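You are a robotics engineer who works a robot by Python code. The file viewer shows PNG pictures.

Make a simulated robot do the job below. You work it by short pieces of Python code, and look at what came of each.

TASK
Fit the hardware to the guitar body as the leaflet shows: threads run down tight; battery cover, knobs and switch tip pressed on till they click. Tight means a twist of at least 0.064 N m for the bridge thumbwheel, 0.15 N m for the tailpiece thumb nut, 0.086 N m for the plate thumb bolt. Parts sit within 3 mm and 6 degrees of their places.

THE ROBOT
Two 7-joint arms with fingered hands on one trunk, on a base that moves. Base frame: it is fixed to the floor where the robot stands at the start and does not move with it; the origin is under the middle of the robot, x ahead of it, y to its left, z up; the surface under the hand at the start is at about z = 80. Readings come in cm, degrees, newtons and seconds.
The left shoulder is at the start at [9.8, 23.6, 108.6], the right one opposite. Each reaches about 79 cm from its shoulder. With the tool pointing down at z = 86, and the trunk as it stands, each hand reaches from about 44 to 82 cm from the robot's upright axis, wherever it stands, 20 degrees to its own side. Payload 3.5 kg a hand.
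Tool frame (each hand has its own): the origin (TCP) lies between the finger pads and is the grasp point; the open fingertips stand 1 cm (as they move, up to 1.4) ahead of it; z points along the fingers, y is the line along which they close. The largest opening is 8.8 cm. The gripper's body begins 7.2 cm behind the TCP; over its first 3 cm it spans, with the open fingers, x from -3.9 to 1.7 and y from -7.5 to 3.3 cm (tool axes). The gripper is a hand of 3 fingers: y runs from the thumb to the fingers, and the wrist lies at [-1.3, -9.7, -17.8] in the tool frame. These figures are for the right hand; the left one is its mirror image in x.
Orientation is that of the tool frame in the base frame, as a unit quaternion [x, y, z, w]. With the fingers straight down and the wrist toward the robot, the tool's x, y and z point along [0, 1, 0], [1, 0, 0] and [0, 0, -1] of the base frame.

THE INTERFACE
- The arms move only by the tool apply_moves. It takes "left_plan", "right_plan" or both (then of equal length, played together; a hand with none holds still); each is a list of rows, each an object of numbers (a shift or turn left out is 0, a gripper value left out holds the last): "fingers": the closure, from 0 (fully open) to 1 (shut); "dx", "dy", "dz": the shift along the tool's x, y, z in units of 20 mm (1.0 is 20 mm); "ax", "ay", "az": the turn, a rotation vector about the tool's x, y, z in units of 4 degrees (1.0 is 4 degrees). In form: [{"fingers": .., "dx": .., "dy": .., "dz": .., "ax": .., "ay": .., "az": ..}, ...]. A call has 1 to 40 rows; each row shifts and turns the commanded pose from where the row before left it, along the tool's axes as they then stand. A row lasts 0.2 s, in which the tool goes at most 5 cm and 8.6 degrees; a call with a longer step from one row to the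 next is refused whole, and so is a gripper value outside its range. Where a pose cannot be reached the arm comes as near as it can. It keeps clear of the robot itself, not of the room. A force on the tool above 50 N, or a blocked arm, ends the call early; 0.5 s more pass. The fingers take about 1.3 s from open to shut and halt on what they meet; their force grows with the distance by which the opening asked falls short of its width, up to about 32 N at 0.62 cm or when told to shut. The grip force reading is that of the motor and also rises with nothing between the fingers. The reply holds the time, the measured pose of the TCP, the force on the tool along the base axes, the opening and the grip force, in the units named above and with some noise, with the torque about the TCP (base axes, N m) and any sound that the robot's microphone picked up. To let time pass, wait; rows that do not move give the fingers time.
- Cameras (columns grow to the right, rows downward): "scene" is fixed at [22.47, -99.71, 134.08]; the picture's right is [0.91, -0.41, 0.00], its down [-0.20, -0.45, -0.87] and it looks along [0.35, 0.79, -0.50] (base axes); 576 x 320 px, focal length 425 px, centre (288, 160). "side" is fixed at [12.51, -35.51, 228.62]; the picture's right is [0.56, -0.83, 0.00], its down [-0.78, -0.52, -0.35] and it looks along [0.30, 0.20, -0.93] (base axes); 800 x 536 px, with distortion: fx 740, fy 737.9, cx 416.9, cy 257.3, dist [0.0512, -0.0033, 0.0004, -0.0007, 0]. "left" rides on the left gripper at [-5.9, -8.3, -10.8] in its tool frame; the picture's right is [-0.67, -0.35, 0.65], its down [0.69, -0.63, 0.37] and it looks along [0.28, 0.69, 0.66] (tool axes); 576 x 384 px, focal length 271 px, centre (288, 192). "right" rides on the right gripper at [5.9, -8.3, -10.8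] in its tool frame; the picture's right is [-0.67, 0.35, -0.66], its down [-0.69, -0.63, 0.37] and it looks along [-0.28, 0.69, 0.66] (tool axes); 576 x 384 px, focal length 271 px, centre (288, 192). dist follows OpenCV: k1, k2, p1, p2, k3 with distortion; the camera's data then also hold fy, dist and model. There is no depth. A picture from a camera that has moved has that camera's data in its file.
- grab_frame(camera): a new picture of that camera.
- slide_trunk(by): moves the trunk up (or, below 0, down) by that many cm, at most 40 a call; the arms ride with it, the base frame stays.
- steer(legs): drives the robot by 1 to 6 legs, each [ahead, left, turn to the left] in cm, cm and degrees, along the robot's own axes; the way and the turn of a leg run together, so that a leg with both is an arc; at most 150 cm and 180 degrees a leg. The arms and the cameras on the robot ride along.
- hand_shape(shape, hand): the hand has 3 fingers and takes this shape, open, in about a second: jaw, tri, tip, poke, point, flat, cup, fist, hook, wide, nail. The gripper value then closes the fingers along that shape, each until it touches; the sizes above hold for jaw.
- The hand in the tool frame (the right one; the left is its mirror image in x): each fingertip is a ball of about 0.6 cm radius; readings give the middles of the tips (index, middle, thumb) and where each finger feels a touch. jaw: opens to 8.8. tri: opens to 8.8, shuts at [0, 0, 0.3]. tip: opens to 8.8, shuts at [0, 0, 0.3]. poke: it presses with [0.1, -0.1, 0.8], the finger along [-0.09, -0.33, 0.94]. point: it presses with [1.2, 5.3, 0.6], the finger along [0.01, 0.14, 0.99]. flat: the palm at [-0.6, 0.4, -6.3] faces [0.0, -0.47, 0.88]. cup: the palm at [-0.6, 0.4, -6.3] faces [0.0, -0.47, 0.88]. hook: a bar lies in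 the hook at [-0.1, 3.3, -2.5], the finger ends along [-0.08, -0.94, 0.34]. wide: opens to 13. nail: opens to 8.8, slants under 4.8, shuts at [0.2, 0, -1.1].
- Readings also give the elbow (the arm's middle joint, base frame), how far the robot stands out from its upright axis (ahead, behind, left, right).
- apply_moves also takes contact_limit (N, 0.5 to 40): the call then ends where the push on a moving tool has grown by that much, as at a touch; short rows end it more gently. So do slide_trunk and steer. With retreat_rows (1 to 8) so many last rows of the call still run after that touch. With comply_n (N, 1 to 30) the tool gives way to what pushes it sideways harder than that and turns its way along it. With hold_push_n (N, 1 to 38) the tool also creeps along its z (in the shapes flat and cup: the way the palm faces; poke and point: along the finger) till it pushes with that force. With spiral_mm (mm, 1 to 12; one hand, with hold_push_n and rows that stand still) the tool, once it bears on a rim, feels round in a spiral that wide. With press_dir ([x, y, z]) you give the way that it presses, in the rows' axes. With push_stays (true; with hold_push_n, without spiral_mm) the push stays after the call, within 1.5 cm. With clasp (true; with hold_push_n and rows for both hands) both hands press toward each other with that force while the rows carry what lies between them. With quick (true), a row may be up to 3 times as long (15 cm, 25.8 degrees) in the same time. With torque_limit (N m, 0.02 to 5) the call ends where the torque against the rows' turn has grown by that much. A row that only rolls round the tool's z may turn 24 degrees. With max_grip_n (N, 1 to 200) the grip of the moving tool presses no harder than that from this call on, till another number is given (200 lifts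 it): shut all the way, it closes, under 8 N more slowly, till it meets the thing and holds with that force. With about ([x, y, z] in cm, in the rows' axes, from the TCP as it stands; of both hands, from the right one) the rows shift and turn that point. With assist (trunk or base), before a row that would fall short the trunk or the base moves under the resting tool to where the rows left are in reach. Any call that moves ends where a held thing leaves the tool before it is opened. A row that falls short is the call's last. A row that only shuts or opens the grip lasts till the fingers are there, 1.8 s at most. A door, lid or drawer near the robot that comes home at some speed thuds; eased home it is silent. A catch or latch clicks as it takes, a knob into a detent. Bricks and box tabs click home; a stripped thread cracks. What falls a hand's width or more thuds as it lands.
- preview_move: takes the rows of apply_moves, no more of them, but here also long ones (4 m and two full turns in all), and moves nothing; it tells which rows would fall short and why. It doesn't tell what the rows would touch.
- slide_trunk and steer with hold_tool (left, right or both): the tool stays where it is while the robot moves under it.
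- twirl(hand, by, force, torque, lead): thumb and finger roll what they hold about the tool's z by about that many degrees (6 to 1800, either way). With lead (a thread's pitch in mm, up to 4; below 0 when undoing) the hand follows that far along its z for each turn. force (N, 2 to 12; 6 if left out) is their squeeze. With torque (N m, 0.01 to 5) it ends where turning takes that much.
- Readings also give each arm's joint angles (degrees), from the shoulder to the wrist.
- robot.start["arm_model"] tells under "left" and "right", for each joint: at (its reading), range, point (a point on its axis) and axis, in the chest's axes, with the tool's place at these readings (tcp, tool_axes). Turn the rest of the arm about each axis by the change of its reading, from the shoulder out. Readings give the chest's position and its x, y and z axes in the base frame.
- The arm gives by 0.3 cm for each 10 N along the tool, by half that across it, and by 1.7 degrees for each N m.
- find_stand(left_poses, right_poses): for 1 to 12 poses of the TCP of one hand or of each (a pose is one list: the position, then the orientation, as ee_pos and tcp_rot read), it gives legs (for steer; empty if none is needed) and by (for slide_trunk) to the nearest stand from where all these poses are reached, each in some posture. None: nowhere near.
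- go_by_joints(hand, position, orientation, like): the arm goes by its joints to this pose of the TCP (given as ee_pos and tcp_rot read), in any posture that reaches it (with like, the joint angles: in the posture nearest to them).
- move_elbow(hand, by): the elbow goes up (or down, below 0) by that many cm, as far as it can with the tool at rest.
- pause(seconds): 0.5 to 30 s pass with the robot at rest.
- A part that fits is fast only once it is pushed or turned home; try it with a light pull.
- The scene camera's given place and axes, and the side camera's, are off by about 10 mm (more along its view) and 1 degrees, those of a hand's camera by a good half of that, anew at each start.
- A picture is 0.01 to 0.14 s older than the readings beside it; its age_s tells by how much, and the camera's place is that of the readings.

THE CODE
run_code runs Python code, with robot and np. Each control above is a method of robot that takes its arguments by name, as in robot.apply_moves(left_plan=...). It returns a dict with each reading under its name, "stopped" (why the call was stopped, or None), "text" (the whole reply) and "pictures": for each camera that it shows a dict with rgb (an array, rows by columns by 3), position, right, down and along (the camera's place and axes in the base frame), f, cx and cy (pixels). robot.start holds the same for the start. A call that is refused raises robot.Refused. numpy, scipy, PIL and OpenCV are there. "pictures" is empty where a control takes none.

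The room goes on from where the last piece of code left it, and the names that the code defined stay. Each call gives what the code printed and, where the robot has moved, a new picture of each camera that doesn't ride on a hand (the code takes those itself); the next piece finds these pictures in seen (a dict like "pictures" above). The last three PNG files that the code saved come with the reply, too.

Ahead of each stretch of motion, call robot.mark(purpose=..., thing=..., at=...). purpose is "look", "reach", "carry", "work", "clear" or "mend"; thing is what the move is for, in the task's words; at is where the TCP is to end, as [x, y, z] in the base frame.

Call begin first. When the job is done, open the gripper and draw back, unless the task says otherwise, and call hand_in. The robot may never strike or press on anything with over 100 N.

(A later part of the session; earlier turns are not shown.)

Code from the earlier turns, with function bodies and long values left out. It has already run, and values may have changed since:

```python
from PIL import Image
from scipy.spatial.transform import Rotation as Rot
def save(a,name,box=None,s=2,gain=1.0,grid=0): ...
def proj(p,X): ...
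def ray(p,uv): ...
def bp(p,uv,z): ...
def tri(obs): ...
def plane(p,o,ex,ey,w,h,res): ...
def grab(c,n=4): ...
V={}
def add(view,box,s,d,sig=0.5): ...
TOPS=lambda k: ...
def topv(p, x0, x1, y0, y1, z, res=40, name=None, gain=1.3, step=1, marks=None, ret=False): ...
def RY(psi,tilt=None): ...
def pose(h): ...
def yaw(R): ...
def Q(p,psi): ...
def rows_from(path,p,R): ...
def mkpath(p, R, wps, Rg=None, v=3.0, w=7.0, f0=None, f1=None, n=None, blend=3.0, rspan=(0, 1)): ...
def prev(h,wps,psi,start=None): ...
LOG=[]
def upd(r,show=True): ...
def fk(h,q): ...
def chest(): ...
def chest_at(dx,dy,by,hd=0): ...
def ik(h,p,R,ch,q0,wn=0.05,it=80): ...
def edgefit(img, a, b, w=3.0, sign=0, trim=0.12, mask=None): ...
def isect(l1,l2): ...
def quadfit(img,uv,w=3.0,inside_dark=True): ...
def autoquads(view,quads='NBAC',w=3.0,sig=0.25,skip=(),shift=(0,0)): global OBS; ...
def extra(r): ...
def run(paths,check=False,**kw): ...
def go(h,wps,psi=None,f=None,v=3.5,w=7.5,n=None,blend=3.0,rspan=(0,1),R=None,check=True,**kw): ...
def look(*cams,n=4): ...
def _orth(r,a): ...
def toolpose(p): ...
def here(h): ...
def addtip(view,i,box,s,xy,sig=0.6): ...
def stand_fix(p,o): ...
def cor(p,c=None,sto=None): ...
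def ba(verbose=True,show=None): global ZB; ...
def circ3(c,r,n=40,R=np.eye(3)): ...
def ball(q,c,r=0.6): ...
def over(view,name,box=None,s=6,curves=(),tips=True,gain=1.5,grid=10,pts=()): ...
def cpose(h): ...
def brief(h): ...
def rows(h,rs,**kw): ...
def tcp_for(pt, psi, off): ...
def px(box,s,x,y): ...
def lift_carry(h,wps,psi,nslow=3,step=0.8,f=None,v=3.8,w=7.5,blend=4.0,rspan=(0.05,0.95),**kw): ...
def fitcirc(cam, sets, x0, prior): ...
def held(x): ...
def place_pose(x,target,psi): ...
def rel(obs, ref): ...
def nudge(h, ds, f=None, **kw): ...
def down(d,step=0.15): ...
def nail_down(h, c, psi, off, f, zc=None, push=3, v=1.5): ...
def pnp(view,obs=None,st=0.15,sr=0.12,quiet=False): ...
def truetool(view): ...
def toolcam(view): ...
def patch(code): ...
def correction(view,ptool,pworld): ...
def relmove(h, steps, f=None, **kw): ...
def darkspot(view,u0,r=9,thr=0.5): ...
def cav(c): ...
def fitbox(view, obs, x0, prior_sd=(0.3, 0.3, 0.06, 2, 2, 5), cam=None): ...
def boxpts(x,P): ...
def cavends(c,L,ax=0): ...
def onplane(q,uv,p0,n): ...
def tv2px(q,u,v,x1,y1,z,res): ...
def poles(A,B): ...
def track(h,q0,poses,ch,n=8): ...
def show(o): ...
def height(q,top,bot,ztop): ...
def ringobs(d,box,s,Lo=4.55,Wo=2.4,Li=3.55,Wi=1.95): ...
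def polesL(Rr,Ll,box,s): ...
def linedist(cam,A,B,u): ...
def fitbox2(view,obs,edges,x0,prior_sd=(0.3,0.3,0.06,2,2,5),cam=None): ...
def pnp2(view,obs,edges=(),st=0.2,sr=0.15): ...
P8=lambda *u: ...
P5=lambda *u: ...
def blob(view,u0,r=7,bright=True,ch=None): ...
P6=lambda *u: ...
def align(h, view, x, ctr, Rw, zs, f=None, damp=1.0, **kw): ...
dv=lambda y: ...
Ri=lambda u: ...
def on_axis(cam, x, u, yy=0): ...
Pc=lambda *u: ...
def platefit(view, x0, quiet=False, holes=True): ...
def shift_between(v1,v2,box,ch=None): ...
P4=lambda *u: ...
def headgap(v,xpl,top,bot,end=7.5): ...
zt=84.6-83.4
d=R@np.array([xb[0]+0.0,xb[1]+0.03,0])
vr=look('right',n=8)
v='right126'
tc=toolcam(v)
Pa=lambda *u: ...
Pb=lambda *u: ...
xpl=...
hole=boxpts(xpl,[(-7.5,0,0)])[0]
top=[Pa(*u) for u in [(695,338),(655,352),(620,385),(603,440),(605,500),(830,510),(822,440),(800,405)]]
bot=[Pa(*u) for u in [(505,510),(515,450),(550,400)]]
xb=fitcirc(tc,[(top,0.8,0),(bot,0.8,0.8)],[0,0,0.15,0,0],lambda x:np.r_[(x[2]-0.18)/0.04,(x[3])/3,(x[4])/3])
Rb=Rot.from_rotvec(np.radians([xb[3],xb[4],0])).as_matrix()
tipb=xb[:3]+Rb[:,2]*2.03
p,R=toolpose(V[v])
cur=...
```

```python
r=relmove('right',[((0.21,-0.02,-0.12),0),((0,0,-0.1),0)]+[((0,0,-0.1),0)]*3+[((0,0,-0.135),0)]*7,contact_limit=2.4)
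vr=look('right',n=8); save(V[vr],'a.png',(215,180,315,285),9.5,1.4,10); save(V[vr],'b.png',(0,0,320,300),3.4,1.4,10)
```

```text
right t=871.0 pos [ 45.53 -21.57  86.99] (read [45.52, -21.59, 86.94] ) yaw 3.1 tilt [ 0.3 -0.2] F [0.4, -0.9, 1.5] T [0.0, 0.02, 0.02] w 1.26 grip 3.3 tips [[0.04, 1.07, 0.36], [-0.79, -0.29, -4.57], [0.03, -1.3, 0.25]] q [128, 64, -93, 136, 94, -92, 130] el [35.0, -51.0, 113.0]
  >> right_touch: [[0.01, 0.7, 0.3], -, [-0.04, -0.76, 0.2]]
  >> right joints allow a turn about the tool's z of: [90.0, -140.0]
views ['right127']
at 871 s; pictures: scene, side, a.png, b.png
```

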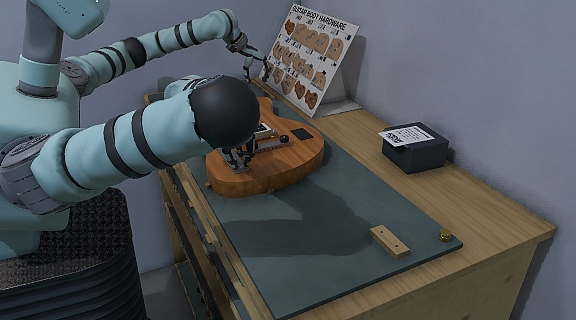

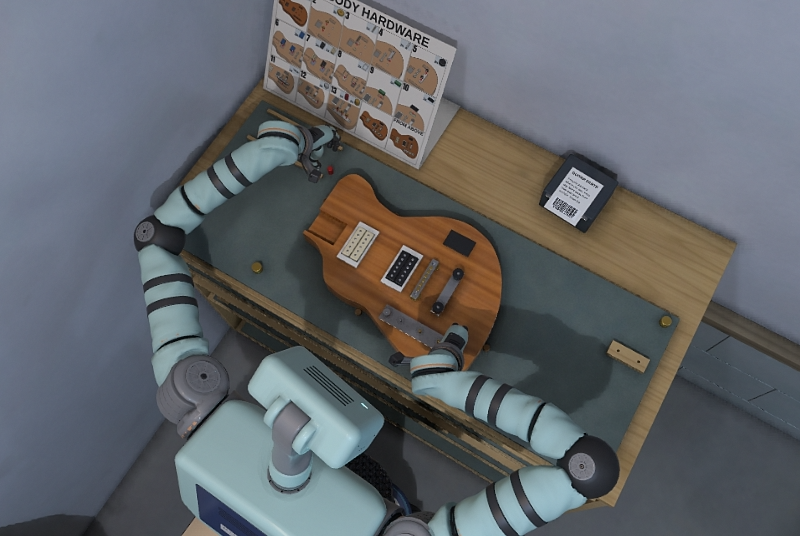

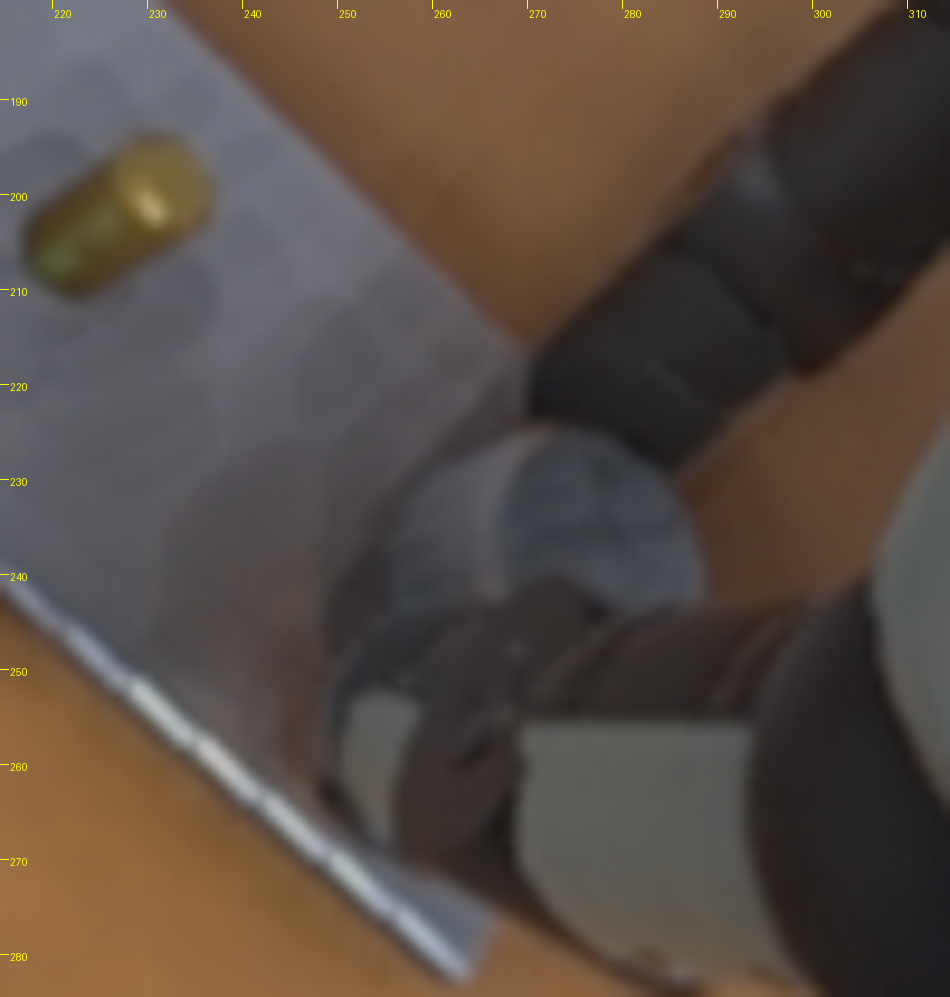

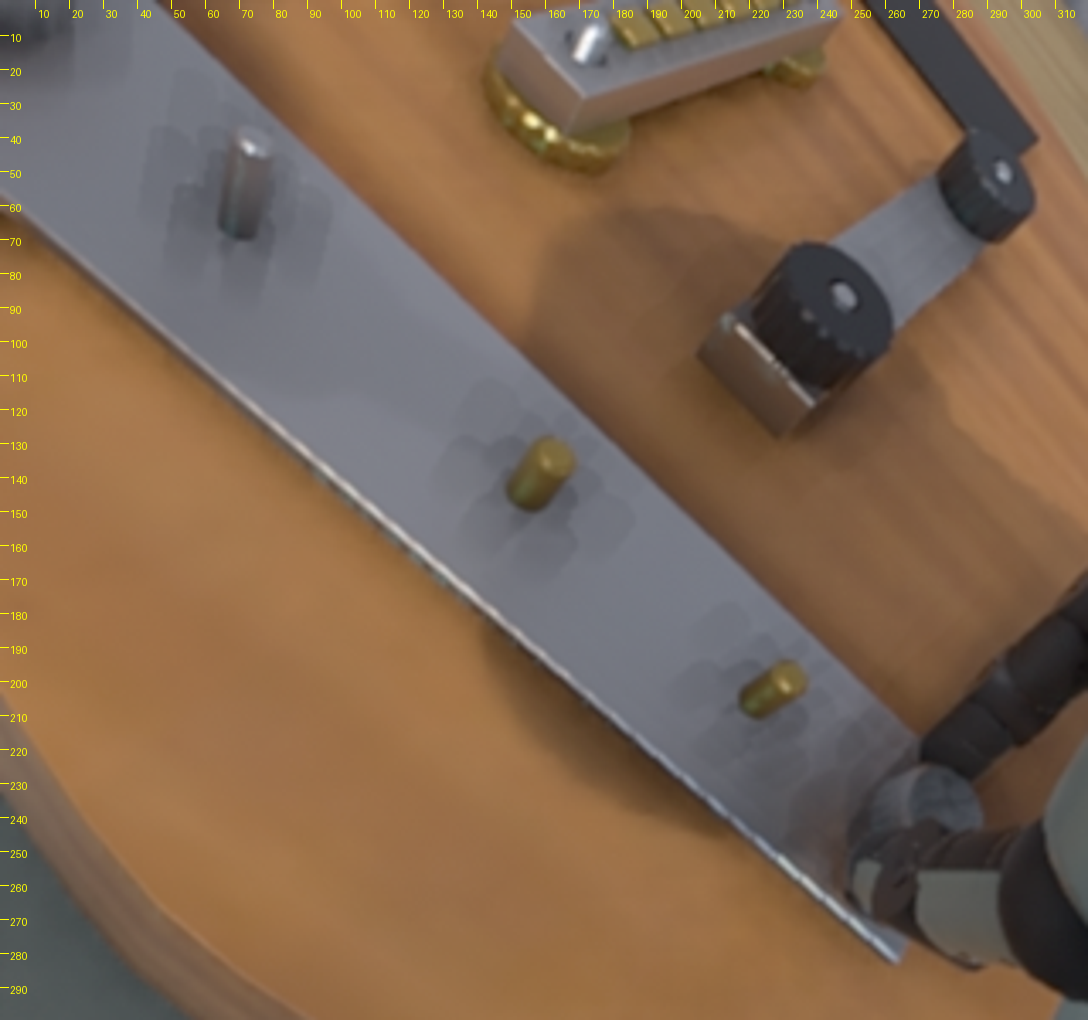

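```python
v='right127'; Pa=lambda *u:px((215,180),9.5,*u)
x127=fitbox2(v,[((-8.5,-1.7,0),Pa(470,977)),((-4.4,0,0),Pa(70,246)),((-0.2,0,0),Pb(529,491)),((4.2,0,0),Pb(239,223))],
  [((8.5,1.7,0),(-8.5,1.7,0),Pa(172,0)),((8.5,1.7,0),(-8.5,1.7,0),Pa(530,345)),((8.5,1.7,0),(-8.5,1.7,0),Pb(155,0)),((8.5,-1.7,0),(-8.5,-1.7,0),Pa(140,690)),((8.5,-1.7,0),(-8.5,-1.7,0),Pb(250,405)),((-8.5,1.7,0),(-8.5,-1.7,0),Pa(498,918))],[7.5,0,1.2,0,0,0],(0.5,0.5,0.3,0.4,0.4,3))
headgap(v,x127,[Pa(*u) for u in [(565,425),(525,435),(495,465),(477,520),(480,575),(705,590),(697,520),(675,478)]],[Pa(*u) for u in [(388,590),(395,530),(425,480)]],-7.5)
```

```text
fit [ 7.39 -0.07  1.2  -0.03  0.05 -0.09] sd [0.01 0.02 0.02 0.33 0.28 0.21] res [ 0.3 -0.2 -0.  -0.2 -0.3 -0.  -0.4  0.7  0.1  0.2 -0.6  0.  -0.2 -0.2]
[-0.11 -0.07  0.09 -0.23 -0.01] [0.02 0.03 0.03 0.47 0.46] rms 0.64
right127 hole [-0.11 -0.06  1.21] head top over plate 1.12
at 871 s; pictures: none, as the robot has not moved
```

```python
robot.mark(purpose='work',thing='second plate thumb bolt',at=[45.45,-21.6,86.8])
r=upd(robot.twirl(hand='right',by=700,force=6,lead=0.9)); brief('right'); extra(r)
va=look('right',n=6)
if not r['stopped']:
    r=upd(robot.twirl(hand='right',by=320,force=6)); brief('right'); extra(r)
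vr=look('right',n=8); save(V[va],'a.png',(215,180,315,285),9.5,1.4,10); save(V[vr],'b.png',(215,180,315,285),9.5,1.4,10)
```

```text
right t=905.0 pos [ 45.44 -21.72  86.82] (read [45.61, -21.53, 86.69] ) yaw 3.0 tilt [ 0.3 -0.2] F [1.0, 0.4, 1.1] T [0.0, 0.0, 0.0] w 2.09 grip 0.0 tips [[0.61, 1.51, 0.28], [-0.87, -0.3, -4.08], [-0.46, -1.63, 0.29]] q [128, 64, -94, 136, 94, -92, 130] el [35.0, -51.0, 113.0]
  >> fingers rolled: 698.0
  >> strokes: 17
views ['right128']
right t=912.9 pos [ 45.55 -21.8   86.73] (read [45.47, -21.79, 86.79] ) yaw 3.2 tilt [ 0.3 -0.1] F [0.2, -0.4, 0.4] T [0.01, 0.02, -0.02] w 2.03 grip 0.1 tips [[-0.02, 1.72, 0.25], [-0.81, -0.22, -3.99], [0.07, -1.65, 0.34]] q [128, 64, -94, 136, 93, -92, 130] el [35.0, -51.0, 113.0]
  >> left_mean force: [-0.02, -0.12, 0.12]
  >> right_mean force: [-0.59, 0.29, 0.56]
  >> right_touch: [-, -, [0.17, -1.57, 0.89]]
  >> fingers rolled: 68.0
  >> strokes: 2
  >> stopped: it turns too hard, or the strokes slip, at about 0.11 N m
views ['right129']
at 913 s; pictures: scene, side, a.png, b.png
```

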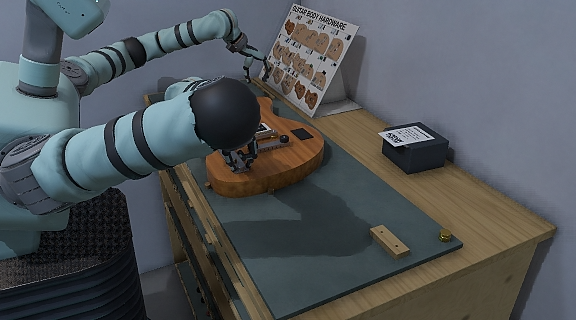

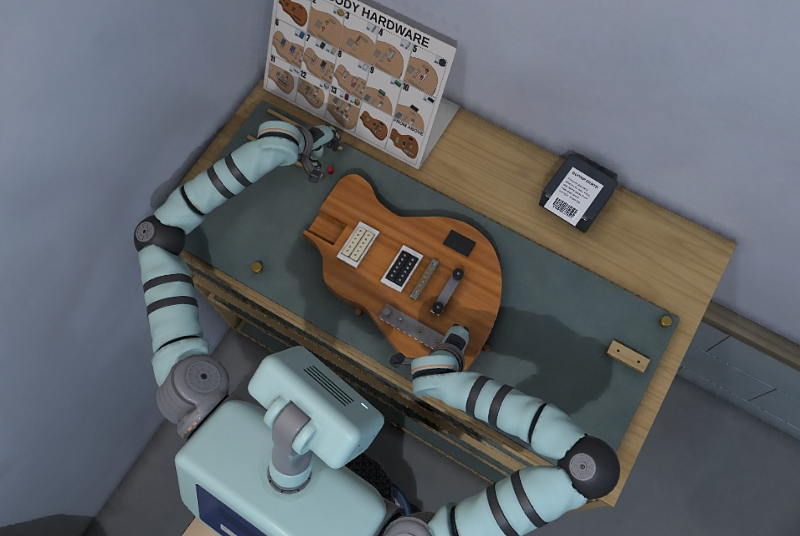

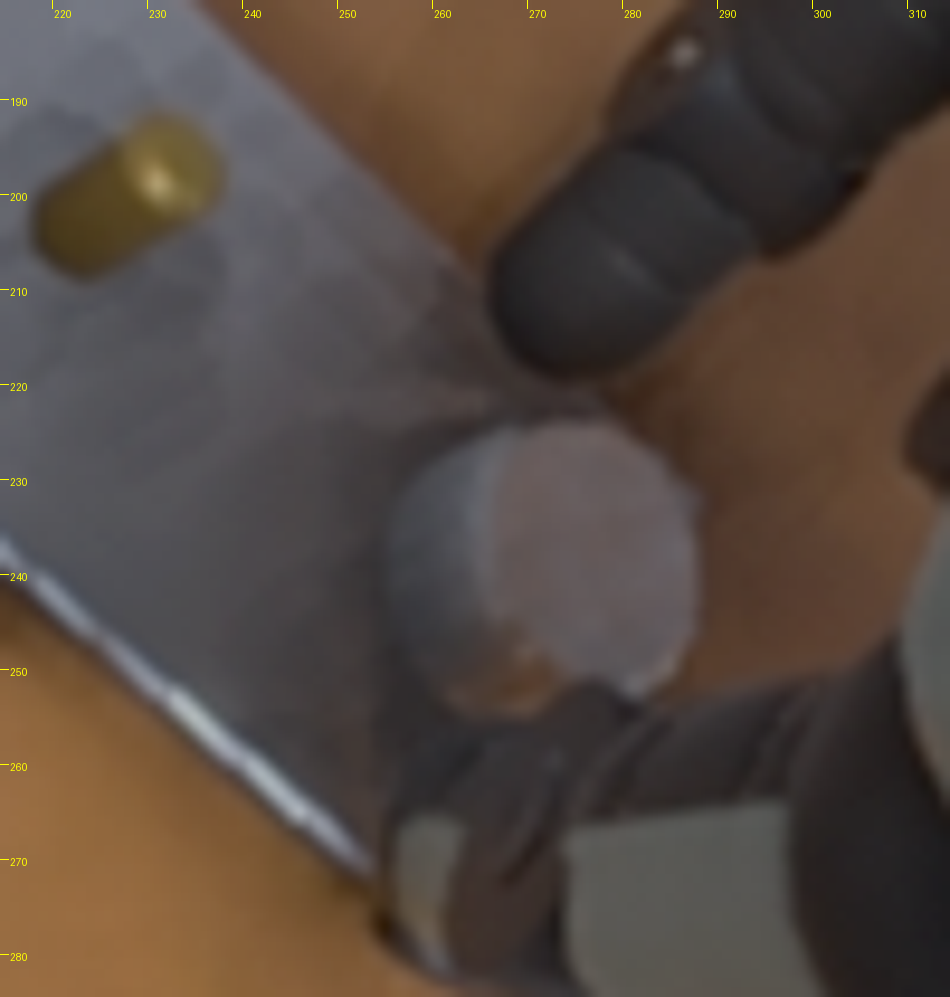

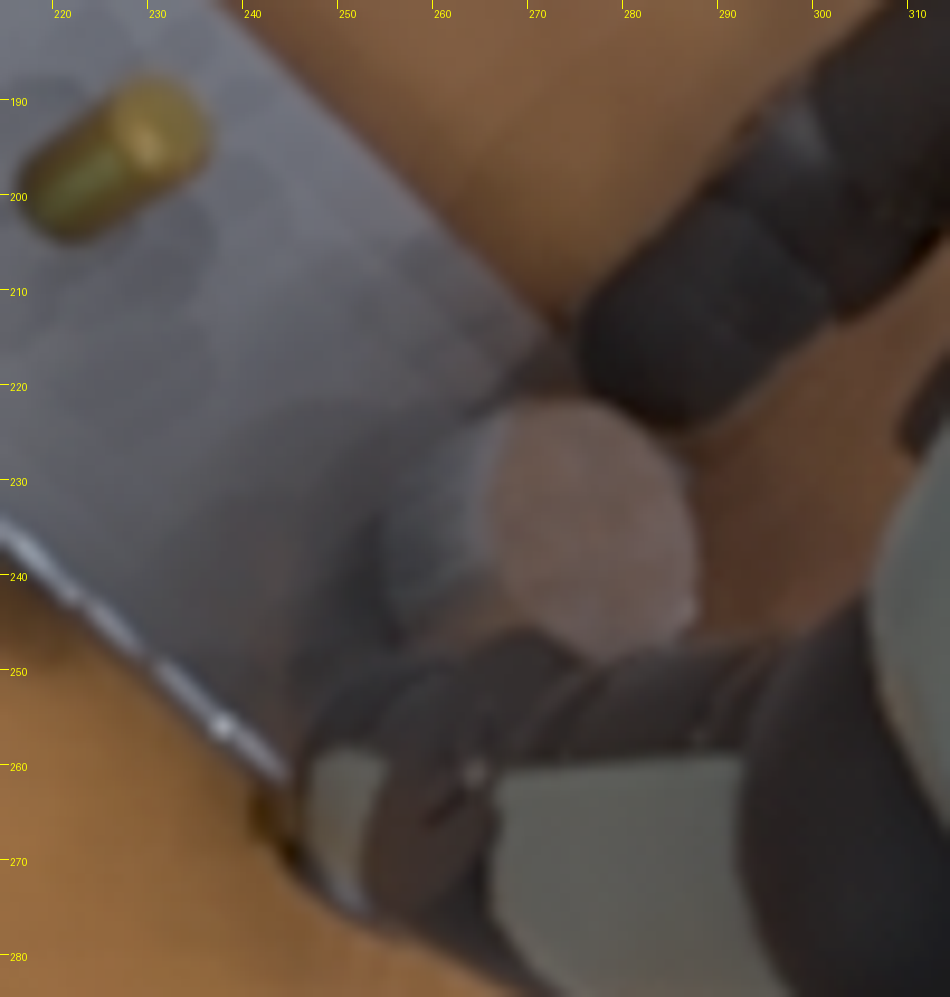

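```python
import inspect
print(list(V)[-8:])
brief('right'); brief('left')
vs=look('right','side','scene','left')
save(V[vs[0]],'a.png',None,2,1.3,50)
save(V[vs[1]],'b.png',None,1.5,1.2,50)
save(V[vs[2]],'c.png',None,2,1.2,50)
```

```text
['right122', 'right123', 'right124', 'right125', 'right126', 'right127', 'right128', 'right129']
right t=912.9 pos [ 45.55 -21.8   86.73] (read [45.47, -21.79, 86.79] ) yaw 3.2 tilt [ 0.3 -0.1] F [0.2, -0.4, 0.4] T [0.01, 0.02, -0.02] w 2.03 grip 0.1 tips [[-0.02, 1.72, 0.25], [-0.81, -0.22, -3.99], [0.07, -1.65, 0.34]] q [128, 64, -94, 136, 93, -92, 130] el [35.0, -51.0, 113.0]
left t=912.9 pos [65.59 22.88 89.45] (read [65.34, 22.95, 89.48] ) yaw -0.2 tilt [-0.3  0.1] F [0.4, 0.4, -0.2] T [-0.03, 0.0, 0.05] w 3.84 grip 0.1 tips [[-0.51, 2.53, 0.27], [0.95, 2.47, 0.34], [0.02, -2.74, 0.3]] q [78, 75, -36, 86, 95, -89, 54] el [30.0, 35.0, 99.0]
views ['right130', 'side130', 'scene130', 'left130']
at 913 s; pictures: a.png, b.png, c.png
```

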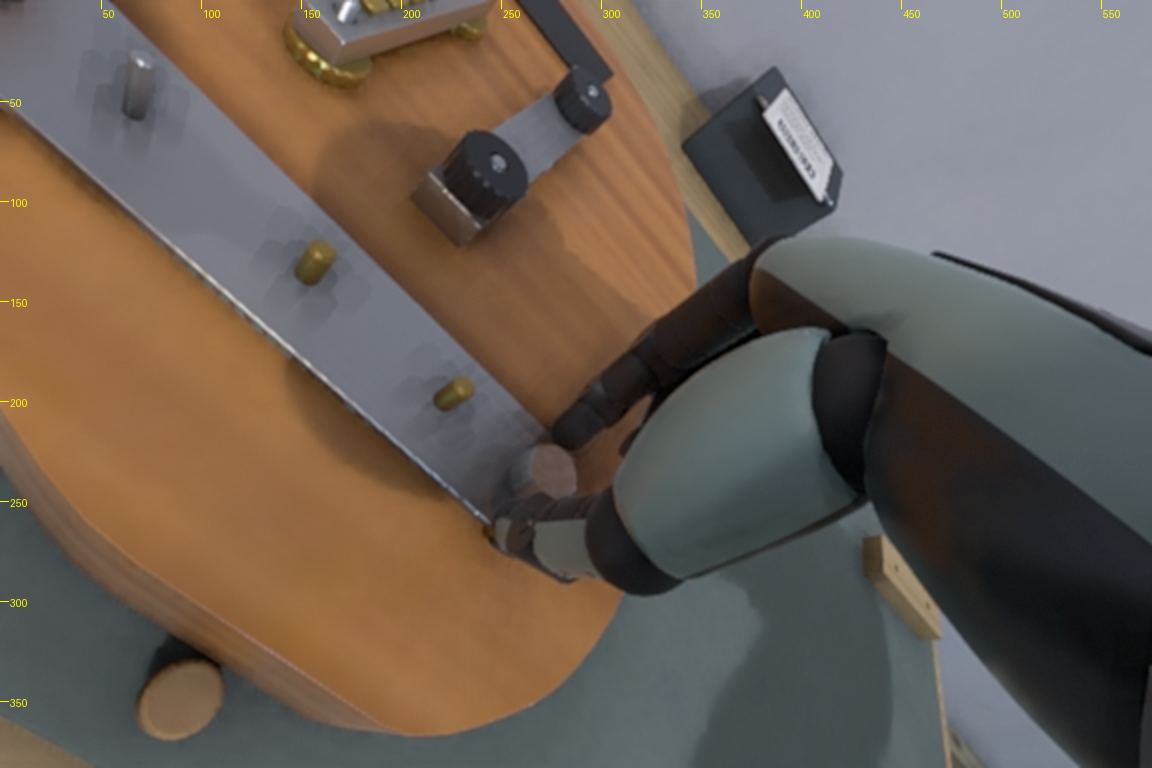

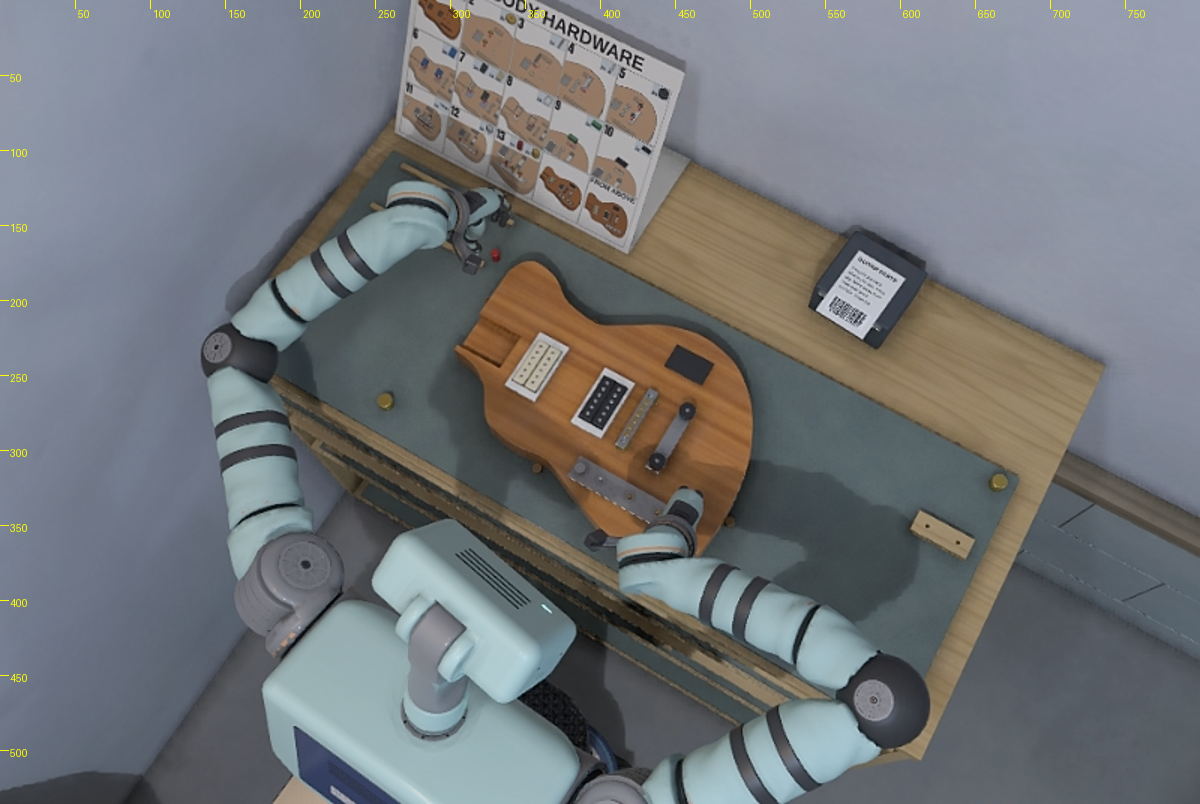

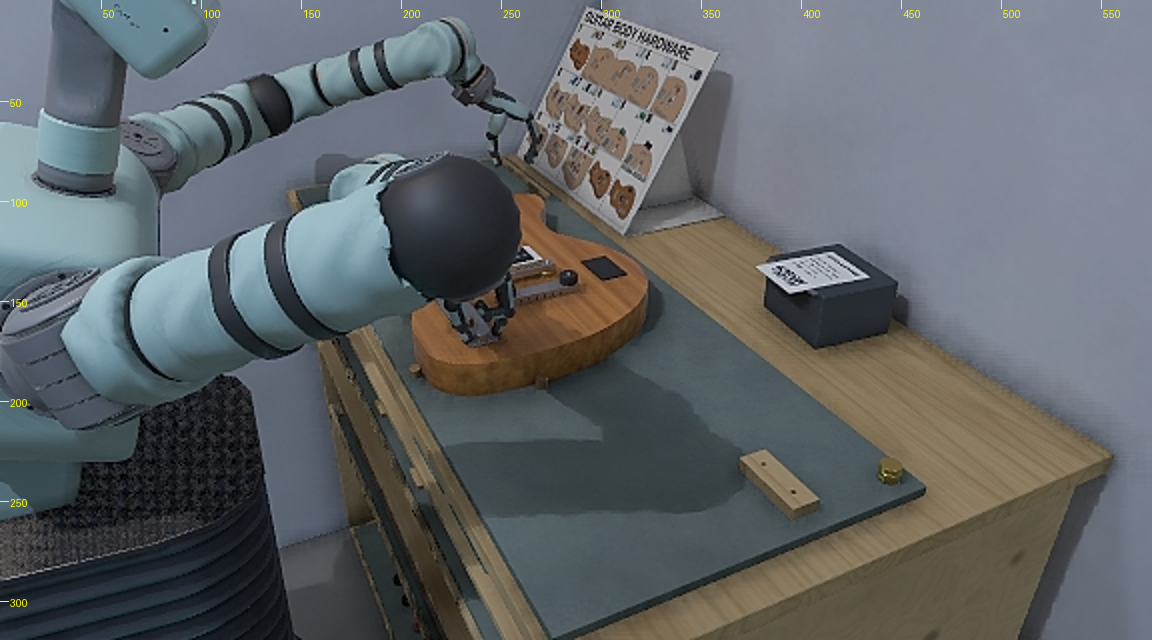

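```python
save(V['right130'],'a.png',(205,170,325,290),8,1.6,10)
for L in LOG[-6:]:
    print('----'); print('\n'.join(l for l in L['text'].split('\n') if not l.startswith('left'))[:1300])
```

```text
----
time_s: 862.1
right_ee_pos: [64.72, -53.5, 83.67]
right_tcp_rot: [0.689, 0.725, 0.002, -0.002]
right_contact_force: [0.1, -0.1, 0.2]
right_wrist_torque: [0.0, -0.01, -0.01]
right_gripper_width: 2.96
right_finger_force: 0.1
right_shape: tip
right_fingertips: [[0.05, 2.05, 0.33], [-0.67, -0.34, -3.98], [-0.05, -2.06, 0.27]]
right_joint angles: [101.0, 87.0, -87.8, 84.9, 103.5, -51.2, 35.9]
right_elbow: [27.21, -61.57, 106.25]
right joints allow a turn about the tool's z of: [130.0, -70.0]
trunk travel left (down, up): [-9.5, 35.9]
robot x, y, heading: [-2.26, -13.35, -0.1]
stands out: [72.9, 26.0, 54.3, 55.6]
chest position: [5.53, -13.02, 100.38]
chest axes: [[0.942, 0.0006, -0.3355], [-0.0005, 1.0, 0.0002], [0.3355, 0.0, 0.942]]
stops so far: 1
----
time_s: 863.9
right_ee_pos: [64.72, -53.49, 83.69]
right_tcp_rot: [0.689, 0.725, 0.002, -0.002]
right_contact_force: [-0.5, 0.9, 1.4]
right_mean force: [0.14, -0.02, 0.14]
right_wrist_torque: [-0.02, 0.01, 0.01]
right_gripper_width: 1.22
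right_finger_force: 3.9
right_shape: tip
right_fingertips: [[0.19, 1.29, 0.28], [-0.67, -0.25, -4.57], [0.01, -1.31, 0.23]]
right_touch: [[-0.03, 0.89, 0.49], -, [-0.04, -0.81, 0.15]]
right_joint angles: [101.0, 87.0, -87.8, 84.9, 103.5, -51.2, 35.9]
right_elbow: [27.21, -61.57, 106.25]
right joints allow a turn about the tool's z of: [130.0, -70.0]
trunk travel left (down, up): [-9.5, 35.9]
robot x, y, heading: [-2.26, -13.35, -0.1]
stands out: [72.9, 26.0, 54.3, 55.6]
chest position: [5.53, -13.01, 100.38]
chest axes: [[0.9421, 0.0005, -0.3355], [-0.0005, 1.0, 0.0001], [0.3355, 0.0001, 0.9421]]
stops so far: 1
----
time_s: 868.3
right_ee_pos: [45.36, -21.73, 88.35]
right_tcp_rot: [0.687, 0.727, 0.0, 0.003]
right_contact_force: [0.8, -0.6, 0.3]
right_wrist_torque: [0.01, -0.01, 0.0]
right_gripper_width: 1.22
right_finger_force: 3.5
right_shape: tip
right_fingertips: [[0.19, 1.29, 0.28], [-0.69, -0.19, -4.81], [0.03, -1.3, 0.25]]
right_touch: [[-0.01, 0.79, 0.35], -, [-0.15, -0.84, 0.23]]
right_joint angles: [130.1, 64.5, -92.6, 136.2, 96.9, -91.9, 128.9]
right_elbow: [34.44, -50.77, 114.0]
right joints allow a turn about the tool's z of: [80.0, -140.0]
trunk travel left (down, up): [-9.5, 35.9]
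robot x, y, heading: [-2.26, -13.35, -0.1]
stands out: [72.9, 26.0, 54.4, 44.8]
chest position: [5.63, -13.05, 99.99]
chest axes: [[0.9403, 0.0002, -0.3403], [-0.0006, 1.0, -0.0008], [0.3403, 0.001, 0.9403]]
stops so far: 1
----
time_s: 871.0
right_ee_pos: [45.52, -21.59, 86.94]
right_tcp_rot: [0.687, 0.727, 0.0, 0.003]
right_contact_force: [0.4, -0.9, 1.5]
right_wrist_torque: [0.0, 0.02, 0.02]
right_gripper_width: 1.26
right_finger_force: 3.3
right_shape: tip
right_fingertips: [[0.04, 1.07, 0.36], [-0.79, -0.29, -4.57], [0.03, -1.3, 0.25]]
right_touch: [[0.01, 0.7, 0.3], -, [-0.04, -0.76, 0.2]]
right_joint angles: [128.0, 63.6, -93.4, 136.1, 93.9, -91.6, 129.9]
right_elbow: [34.83, -50.82, 113.27]
right joints allow a turn about the tool's z of: [90.0, -140.0]
trunk travel left (down, up): [-9.5, 35.9]
robot x, y, heading: [-2.26, -13.35, -0.1]
stands out: [72.9, 26.0, 54.4, 44.7]
chest position: [5.63, -13.05, 99.99]
chest axes: [[0.9404, 0.0002, -0.3402], [-0.0006, 1.0, -0.0009], [0.3402, 0.001, 0.9404]]
stops so far: 1
----
time_s: 905.0
right_ee_pos: [45.61, -21.53, 86.69]
right_tcp_rot: [0.687, 0.726, 0.001, 0.003]
right_contact_force: [1.0, 0.4, 1.1]
right_wrist_torque: [0.0, 0.0, 0.0]
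right_gripper_width: 2.09
right_finger_force: 0.0
right_shape: tip
right_fingertips: [[0.61, 1.51, 0.28], [-0.87, -0.3, -4.08], [-0.46, -1.63, 0.29]]
right_joint angles: [127.7, 63.6, -93.5, 136.2, 93.5, -91.6, 130.0]
right_elbow: [34.98, -51.1, 113.02]
trunk travel left (down, up): [-9.5, 35.9]
robot x, y, heading: [-2.26, -13.35, -0.1]
stands out: [72.9, 26.0, 54.4, 44.7]
chest position: [5.64, -13.05, 99.99]
chest axes: [[0.9403, 0.0002, -0.3403], [-0.0005, 1.0, -0.0008], [0.3403, 0.0009, 0.9403]]
stops so far: 1
fingers rolled: 698.0
strokes: 17
----
time_s: 912.9
right_ee_pos: [45.47, -21.79, 86.79]
right_tcp_rot: [0.687, 0.726, 0.001, 0.002]
right_contact_force: [0.2, -0.4, 0.4]
right_mean force: [-0.59, 0.29, 0.56]
right_wrist_torque: [0.01, 0.02, -0.02]
right_gripper_width: 2.03
right_finger_force: 0.1
right_shape: tip
right_fingertips: [[-0.02, 1.72, 0.25], [-0.81, -0.22, -3.99], [0.07, -1.65, 0.34]]
right_touch: [-, -, [0.17, -1.57, 0.89]]
right_joint angles: [127.5, 63.8, -93.6, 136.3, 93.3, -91.5, 129.9]
right_elbow: [34.91, -50.97, 113.04]
trunk travel left (down, up): [-9.5, 35.9]
robot x, y, heading: [-2.26, -13.34, -0.1]
stands out: [72.9, 26.1, 54.4, 44.8]
chest position: [5.63, -13.06, 99.99]
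chest axes: [[0.9403, 0.0003, -0.3402], [-0.0006, 1.0, -0.0007], [0.3402, 0.0009, 0.9403]]
stops so far: 1
fingers rolled: 68.0
strokes: 2
stopped: it turns too hard, or the strokes slip, at about 0.11 N m
at 913 s; pictures: a.png
```

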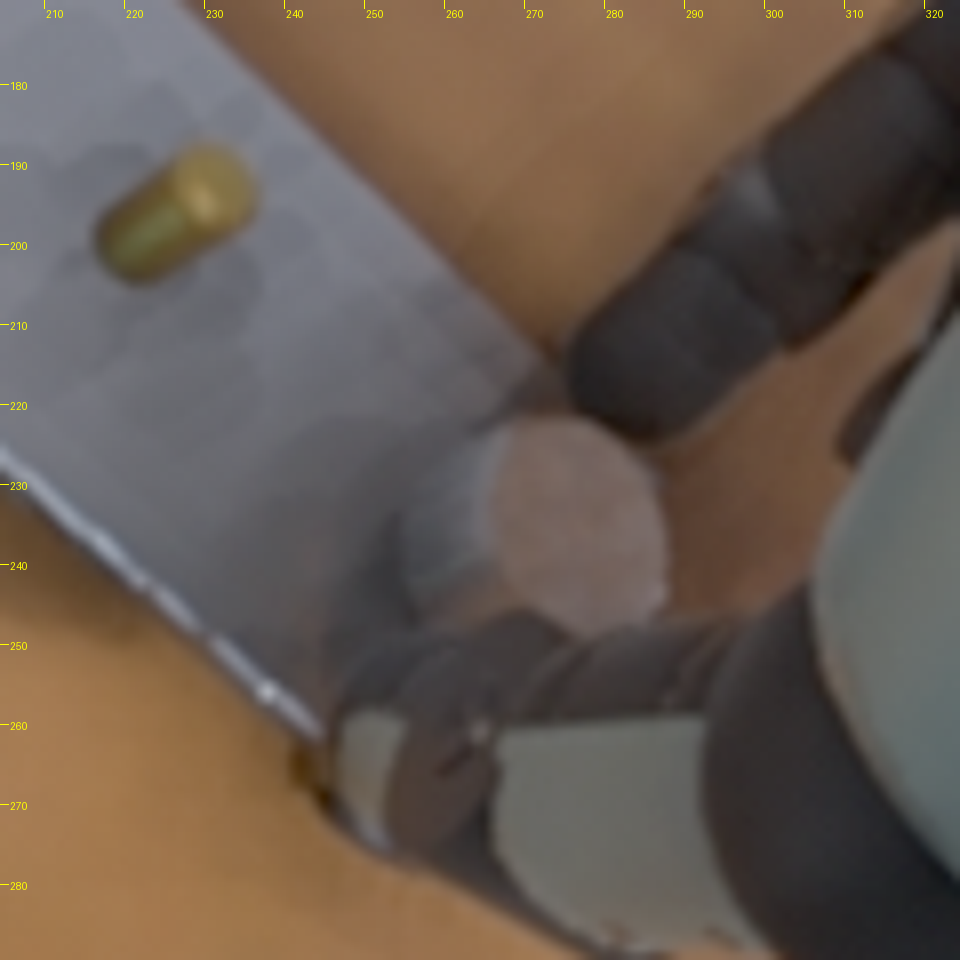

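```python
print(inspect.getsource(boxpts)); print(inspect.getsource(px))
save(V['right130'],'a.png',(40,10,190,160),6,1.6,10)
save(V['right130'],'b.png',(140,100,290,250),6,1.6,10)
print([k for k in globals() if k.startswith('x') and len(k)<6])
for k in ['xpl','xp','xb']:
    if k in globals(): print(k,globals()[k])
# earlier tri-tightening logs
for i,L in enumerate(LOG):
    if L.get('right_shape')=='tri' : print(i,L['time_s'],L['right_ee_pos'],L['right_gripper_width'],L['right_finger_force'],L['right_fingertips'],L['right_wrist_torque'],L['stopped'])
```

```text
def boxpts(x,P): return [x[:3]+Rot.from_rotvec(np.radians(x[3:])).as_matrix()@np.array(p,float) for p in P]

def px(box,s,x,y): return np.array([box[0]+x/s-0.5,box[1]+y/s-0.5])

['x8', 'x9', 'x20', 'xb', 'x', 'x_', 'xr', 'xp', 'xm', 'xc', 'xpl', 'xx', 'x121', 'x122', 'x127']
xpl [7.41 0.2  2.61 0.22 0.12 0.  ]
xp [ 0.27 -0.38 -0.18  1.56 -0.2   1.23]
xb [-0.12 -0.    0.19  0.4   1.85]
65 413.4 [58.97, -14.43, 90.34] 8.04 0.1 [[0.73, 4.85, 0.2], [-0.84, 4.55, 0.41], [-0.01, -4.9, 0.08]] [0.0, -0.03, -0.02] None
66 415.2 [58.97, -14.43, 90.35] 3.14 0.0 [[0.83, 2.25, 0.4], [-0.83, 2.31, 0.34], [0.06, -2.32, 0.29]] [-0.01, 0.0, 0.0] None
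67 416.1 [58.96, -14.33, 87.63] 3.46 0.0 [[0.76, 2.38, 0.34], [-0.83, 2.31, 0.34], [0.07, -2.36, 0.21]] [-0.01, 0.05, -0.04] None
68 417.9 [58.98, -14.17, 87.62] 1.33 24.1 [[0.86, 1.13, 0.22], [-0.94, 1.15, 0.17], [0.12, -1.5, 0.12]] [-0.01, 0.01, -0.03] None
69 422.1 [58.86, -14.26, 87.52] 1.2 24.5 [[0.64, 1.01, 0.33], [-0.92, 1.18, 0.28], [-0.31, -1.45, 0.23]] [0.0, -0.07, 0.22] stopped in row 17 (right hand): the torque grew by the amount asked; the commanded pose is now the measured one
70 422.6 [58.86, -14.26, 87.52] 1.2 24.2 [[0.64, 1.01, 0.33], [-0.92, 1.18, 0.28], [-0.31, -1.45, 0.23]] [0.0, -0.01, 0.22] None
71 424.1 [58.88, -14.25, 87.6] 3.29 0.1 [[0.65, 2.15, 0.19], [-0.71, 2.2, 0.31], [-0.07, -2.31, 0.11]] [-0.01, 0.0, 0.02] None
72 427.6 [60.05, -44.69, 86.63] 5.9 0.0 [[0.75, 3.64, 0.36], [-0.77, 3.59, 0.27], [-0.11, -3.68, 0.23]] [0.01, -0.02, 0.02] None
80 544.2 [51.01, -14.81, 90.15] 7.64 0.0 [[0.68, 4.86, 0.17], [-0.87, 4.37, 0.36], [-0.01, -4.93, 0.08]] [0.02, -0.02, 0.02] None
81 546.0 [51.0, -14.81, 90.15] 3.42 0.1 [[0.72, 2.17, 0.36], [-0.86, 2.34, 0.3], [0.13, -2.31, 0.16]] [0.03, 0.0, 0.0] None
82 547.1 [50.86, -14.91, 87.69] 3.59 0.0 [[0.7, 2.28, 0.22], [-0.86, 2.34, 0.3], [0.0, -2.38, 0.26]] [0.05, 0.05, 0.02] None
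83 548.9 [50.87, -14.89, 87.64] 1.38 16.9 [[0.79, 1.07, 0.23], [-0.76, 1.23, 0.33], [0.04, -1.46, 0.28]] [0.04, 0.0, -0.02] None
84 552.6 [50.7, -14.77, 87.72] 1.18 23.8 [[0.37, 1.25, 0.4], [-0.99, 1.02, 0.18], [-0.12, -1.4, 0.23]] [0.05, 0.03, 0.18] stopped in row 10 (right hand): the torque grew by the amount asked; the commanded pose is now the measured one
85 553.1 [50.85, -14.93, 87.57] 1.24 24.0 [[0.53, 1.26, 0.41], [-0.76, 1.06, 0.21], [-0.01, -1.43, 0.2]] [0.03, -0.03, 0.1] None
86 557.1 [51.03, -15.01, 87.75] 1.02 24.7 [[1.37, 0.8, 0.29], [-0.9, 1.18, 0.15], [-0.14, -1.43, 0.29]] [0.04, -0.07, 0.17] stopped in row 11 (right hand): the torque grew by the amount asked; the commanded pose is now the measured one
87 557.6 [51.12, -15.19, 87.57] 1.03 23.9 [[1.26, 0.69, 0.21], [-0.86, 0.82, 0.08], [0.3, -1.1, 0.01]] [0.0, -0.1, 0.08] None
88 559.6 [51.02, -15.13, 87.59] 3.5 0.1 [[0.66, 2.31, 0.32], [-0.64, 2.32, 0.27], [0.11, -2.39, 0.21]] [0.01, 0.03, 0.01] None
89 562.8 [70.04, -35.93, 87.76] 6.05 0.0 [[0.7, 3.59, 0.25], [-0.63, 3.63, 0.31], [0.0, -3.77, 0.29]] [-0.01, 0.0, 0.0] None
at 913 s; pictures: a.png, b.png
```

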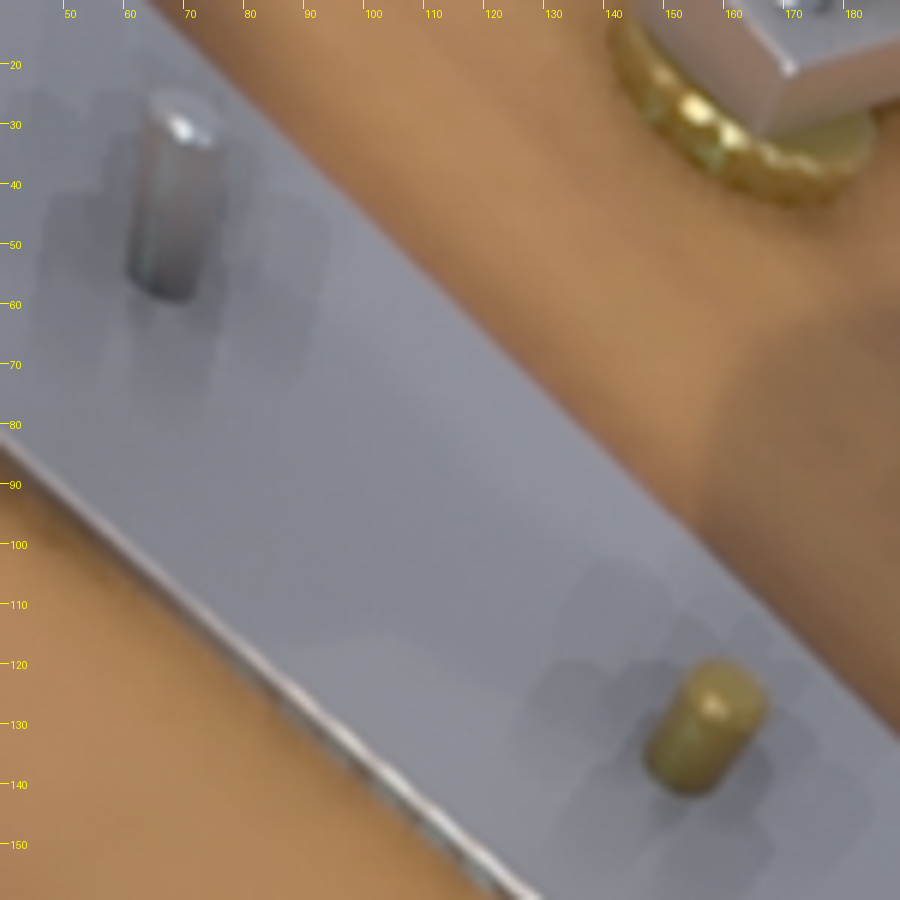

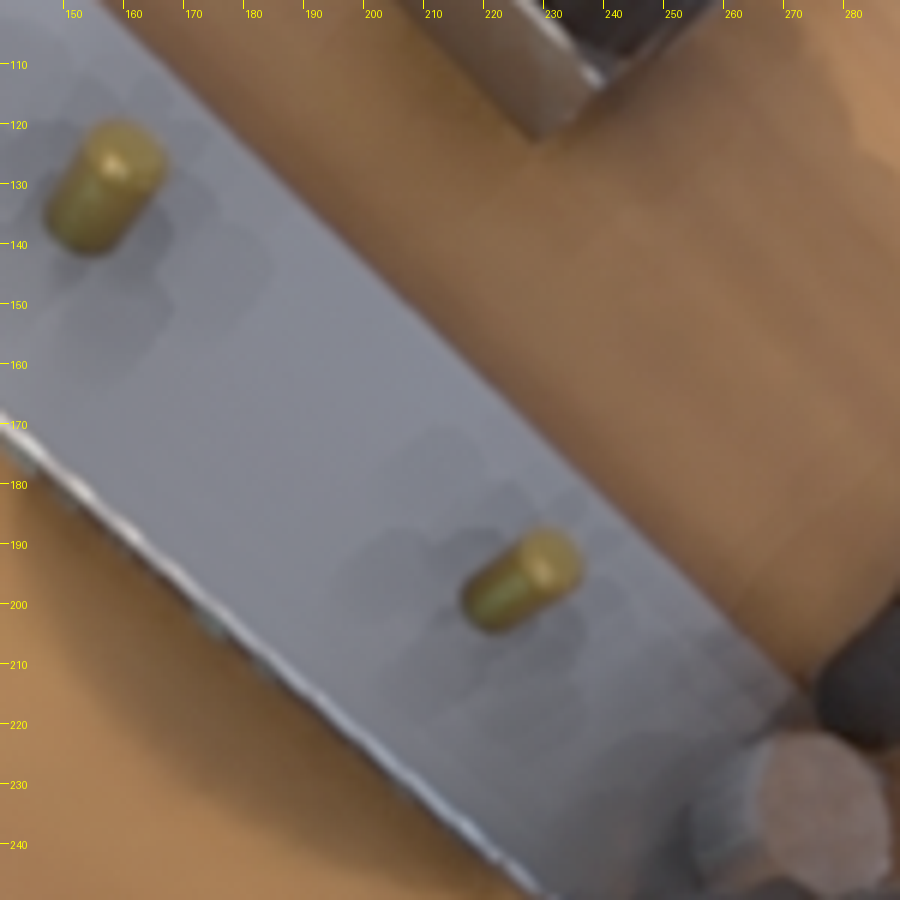

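```python
A=(40,10,190,160);B=(140,100,290,250);C=(205,170,325,290)
pa=lambda x,y:px(A,6,x,y); pb=lambda x,y:px(B,6,x,y); pc=lambda x,y:px(C,8,x,y)
obs=[((4.2,0,0),pa(162,273)),((-0.2,0,0),pa(686,757)),((-4.4,0,0),pb(493,598)),((-0.2,0,-1.0),pa(724,700)),((-4.4,0,-1.0),pb(550,563))]
ed=[((-8,1.7,0),(8,1.7,0),u) for u in [pa(200,55),pa(500,340),pa(800,627),pb(400,298),pb(700,588)]]+[((-8,-1.7,0),(8,-1.7,0),u) for u in [pa(50,480),pa(330,725),pb(130,535),pb(470,833)]]
x130=fitbox2('right130',obs,ed,[7.6,0,0.98,0,0,0],(0.3,0.3,0.15,1,1,2))
top=[pc(490,510),pc(497,455),pc(512,425),pc(550,415),pc(600,428),pc(645,475),pc(667,540),pc(665,595),pc(500,565),pc(590,637)]
bot=[pc(402,540),pc(410,590),pc(420,490)]
xb,hole=headgap('right130',x130,top,bot,end=-7.5)
xb2=fitcirc(toolcam('right130'),[(top,0.8,0)],[0,0,0.1,0,0],lambda x:np.r_[(x[0]-hole[0])/0.03,(x[1]-hole[1])/0.03,x[3]/0.5,x[4]/0.5]); print(hole[2]-xb2[2])
```

```text
fit [ 7.63 -0.01  0.94 -0.73  0.5  -0.04] sd [0.01 0.02 0.03 0.42 0.39 0.29] res [-0.1  0.5 -0.5  0.8 -0.6  0.4  0.8 -1.1  0.4 -0.8  1.1 -0.1 -1.1  0.6 -0.  -0.4 -0.3 -0.1  0.2]
[ 0.04 -0.    0.    1.12  0.58] [0.02 0.03 0.03 0.47 0.46] rms 2.01
right130 hole [ 0.13 -0.01  1.01] head top over plate 1.01
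[ 0.04 -0.   -0.    1.13  0.68] [0.02 0.03 0.03 0.47 0.47] rms 2.16
1.0084340765047006
at 913 s; pictures: none, as the robot has not moved
```

```python
ims=[]
for v in ['right127','right128','right129','right130']:
    print(v,V[v]['S']['time_s'],toolpose(V[v])[0])
    save(V[v],'t.png',(205,170,305,270),6,1.8,10); ims.append(Image.open('t.png').copy())
W=Image.new('RGB',(1200,1200))
for i,im in enumerate(ims): W.paste(im,((i%2)*600,(i//2)*600))
W.save('a.png')
ims=[]
for v in ['right123','right124','right125','right126']:
    print(v,V[v]['S']['time_s'],toolpose(V[v])[0])
    save(V[v],'t.png',(205,170,305,270),6,1.8,10); ims.append(Image.open('t.png').copy())
W=Image.new('RGB',(1200,1200))
for i,im in enumerate(ims): W.paste(im,((i%2)*600,(i//2)*600))
W.save('b.png')
import os; os.remove('t.png')
for i,L in enumerate(LOG[-20:]): print(L['time_s'],L['right_ee_pos'],L['right_gripper_width'],L['right_finger_force'],L.get('fingers rolled'),L['stopped'])
```

```text
right127 871.0 [ 45.53 -21.57  86.99]
right128 905.0 [ 45.44 -21.72  86.82]
right129 912.9 [ 45.55 -21.8   86.73]
right130 912.9 [ 45.55 -21.8   86.73]
right123 855.8 [44.64 -6.61 86.89]
right124 860.9 [ 64.68 -53.57  84.61]
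right125 863.9 [ 64.74 -53.5   83.69]
right126 868.3 [ 45.15 -21.66  88.46]
784.2 [64.45, -49.05, 85.49] 7.41 0.0 None None
785.1 [64.46, -49.05, 85.5] 8.81 0.1 None None
786.8 [64.73, -49.11, 84.47] 2.63 0.1 None None
788.1 [64.5, -49.07, 83.69] 3.08 0.0 None None
790.2 [64.66, -48.99, 83.77] 1.12 3.1 None None
790.8 [64.64, -49.01, 83.78] 1.12 4.4 None None
792.0 [64.5, -49.13, 85.9] 1.2 3.9 None None
797.1 [44.9, -6.74, 88.66] 1.16 3.9 None None
797.8 [44.52, -6.73, 88.26] 1.16 4.0 None None
800.3 [44.69, -6.56, 86.8] 1.17 3.4 None None
800.9 [44.62, -6.69, 86.83] 1.17 3.8 None None
833.0 [44.69, -6.78, 86.71] 1.66 0.1 643.0 None
855.8 [44.71, -6.78, 86.67] 1.96 0.2 398.0 None
860.9 [64.69, -53.63, 84.6] 2.96 0.1 None None
862.1 [64.72, -53.5, 83.67] 2.96 0.1 None None
863.9 [64.72, -53.49, 83.69] 1.22 3.9 None None
868.3 [45.36, -21.73, 88.35] 1.22 3.5 None None
871.0 [45.52, -21.59, 86.94] 1.26 3.3 None None
905.0 [45.61, -21.53, 86.69] 2.09 0.0 698.0 None
912.9 [45.47, -21.79, 86.79] 2.03 0.1 68.0 it turns too hard, or the strokes slip, at about 0.11 N m
at 913 s; pictures: a.png, b.png
```

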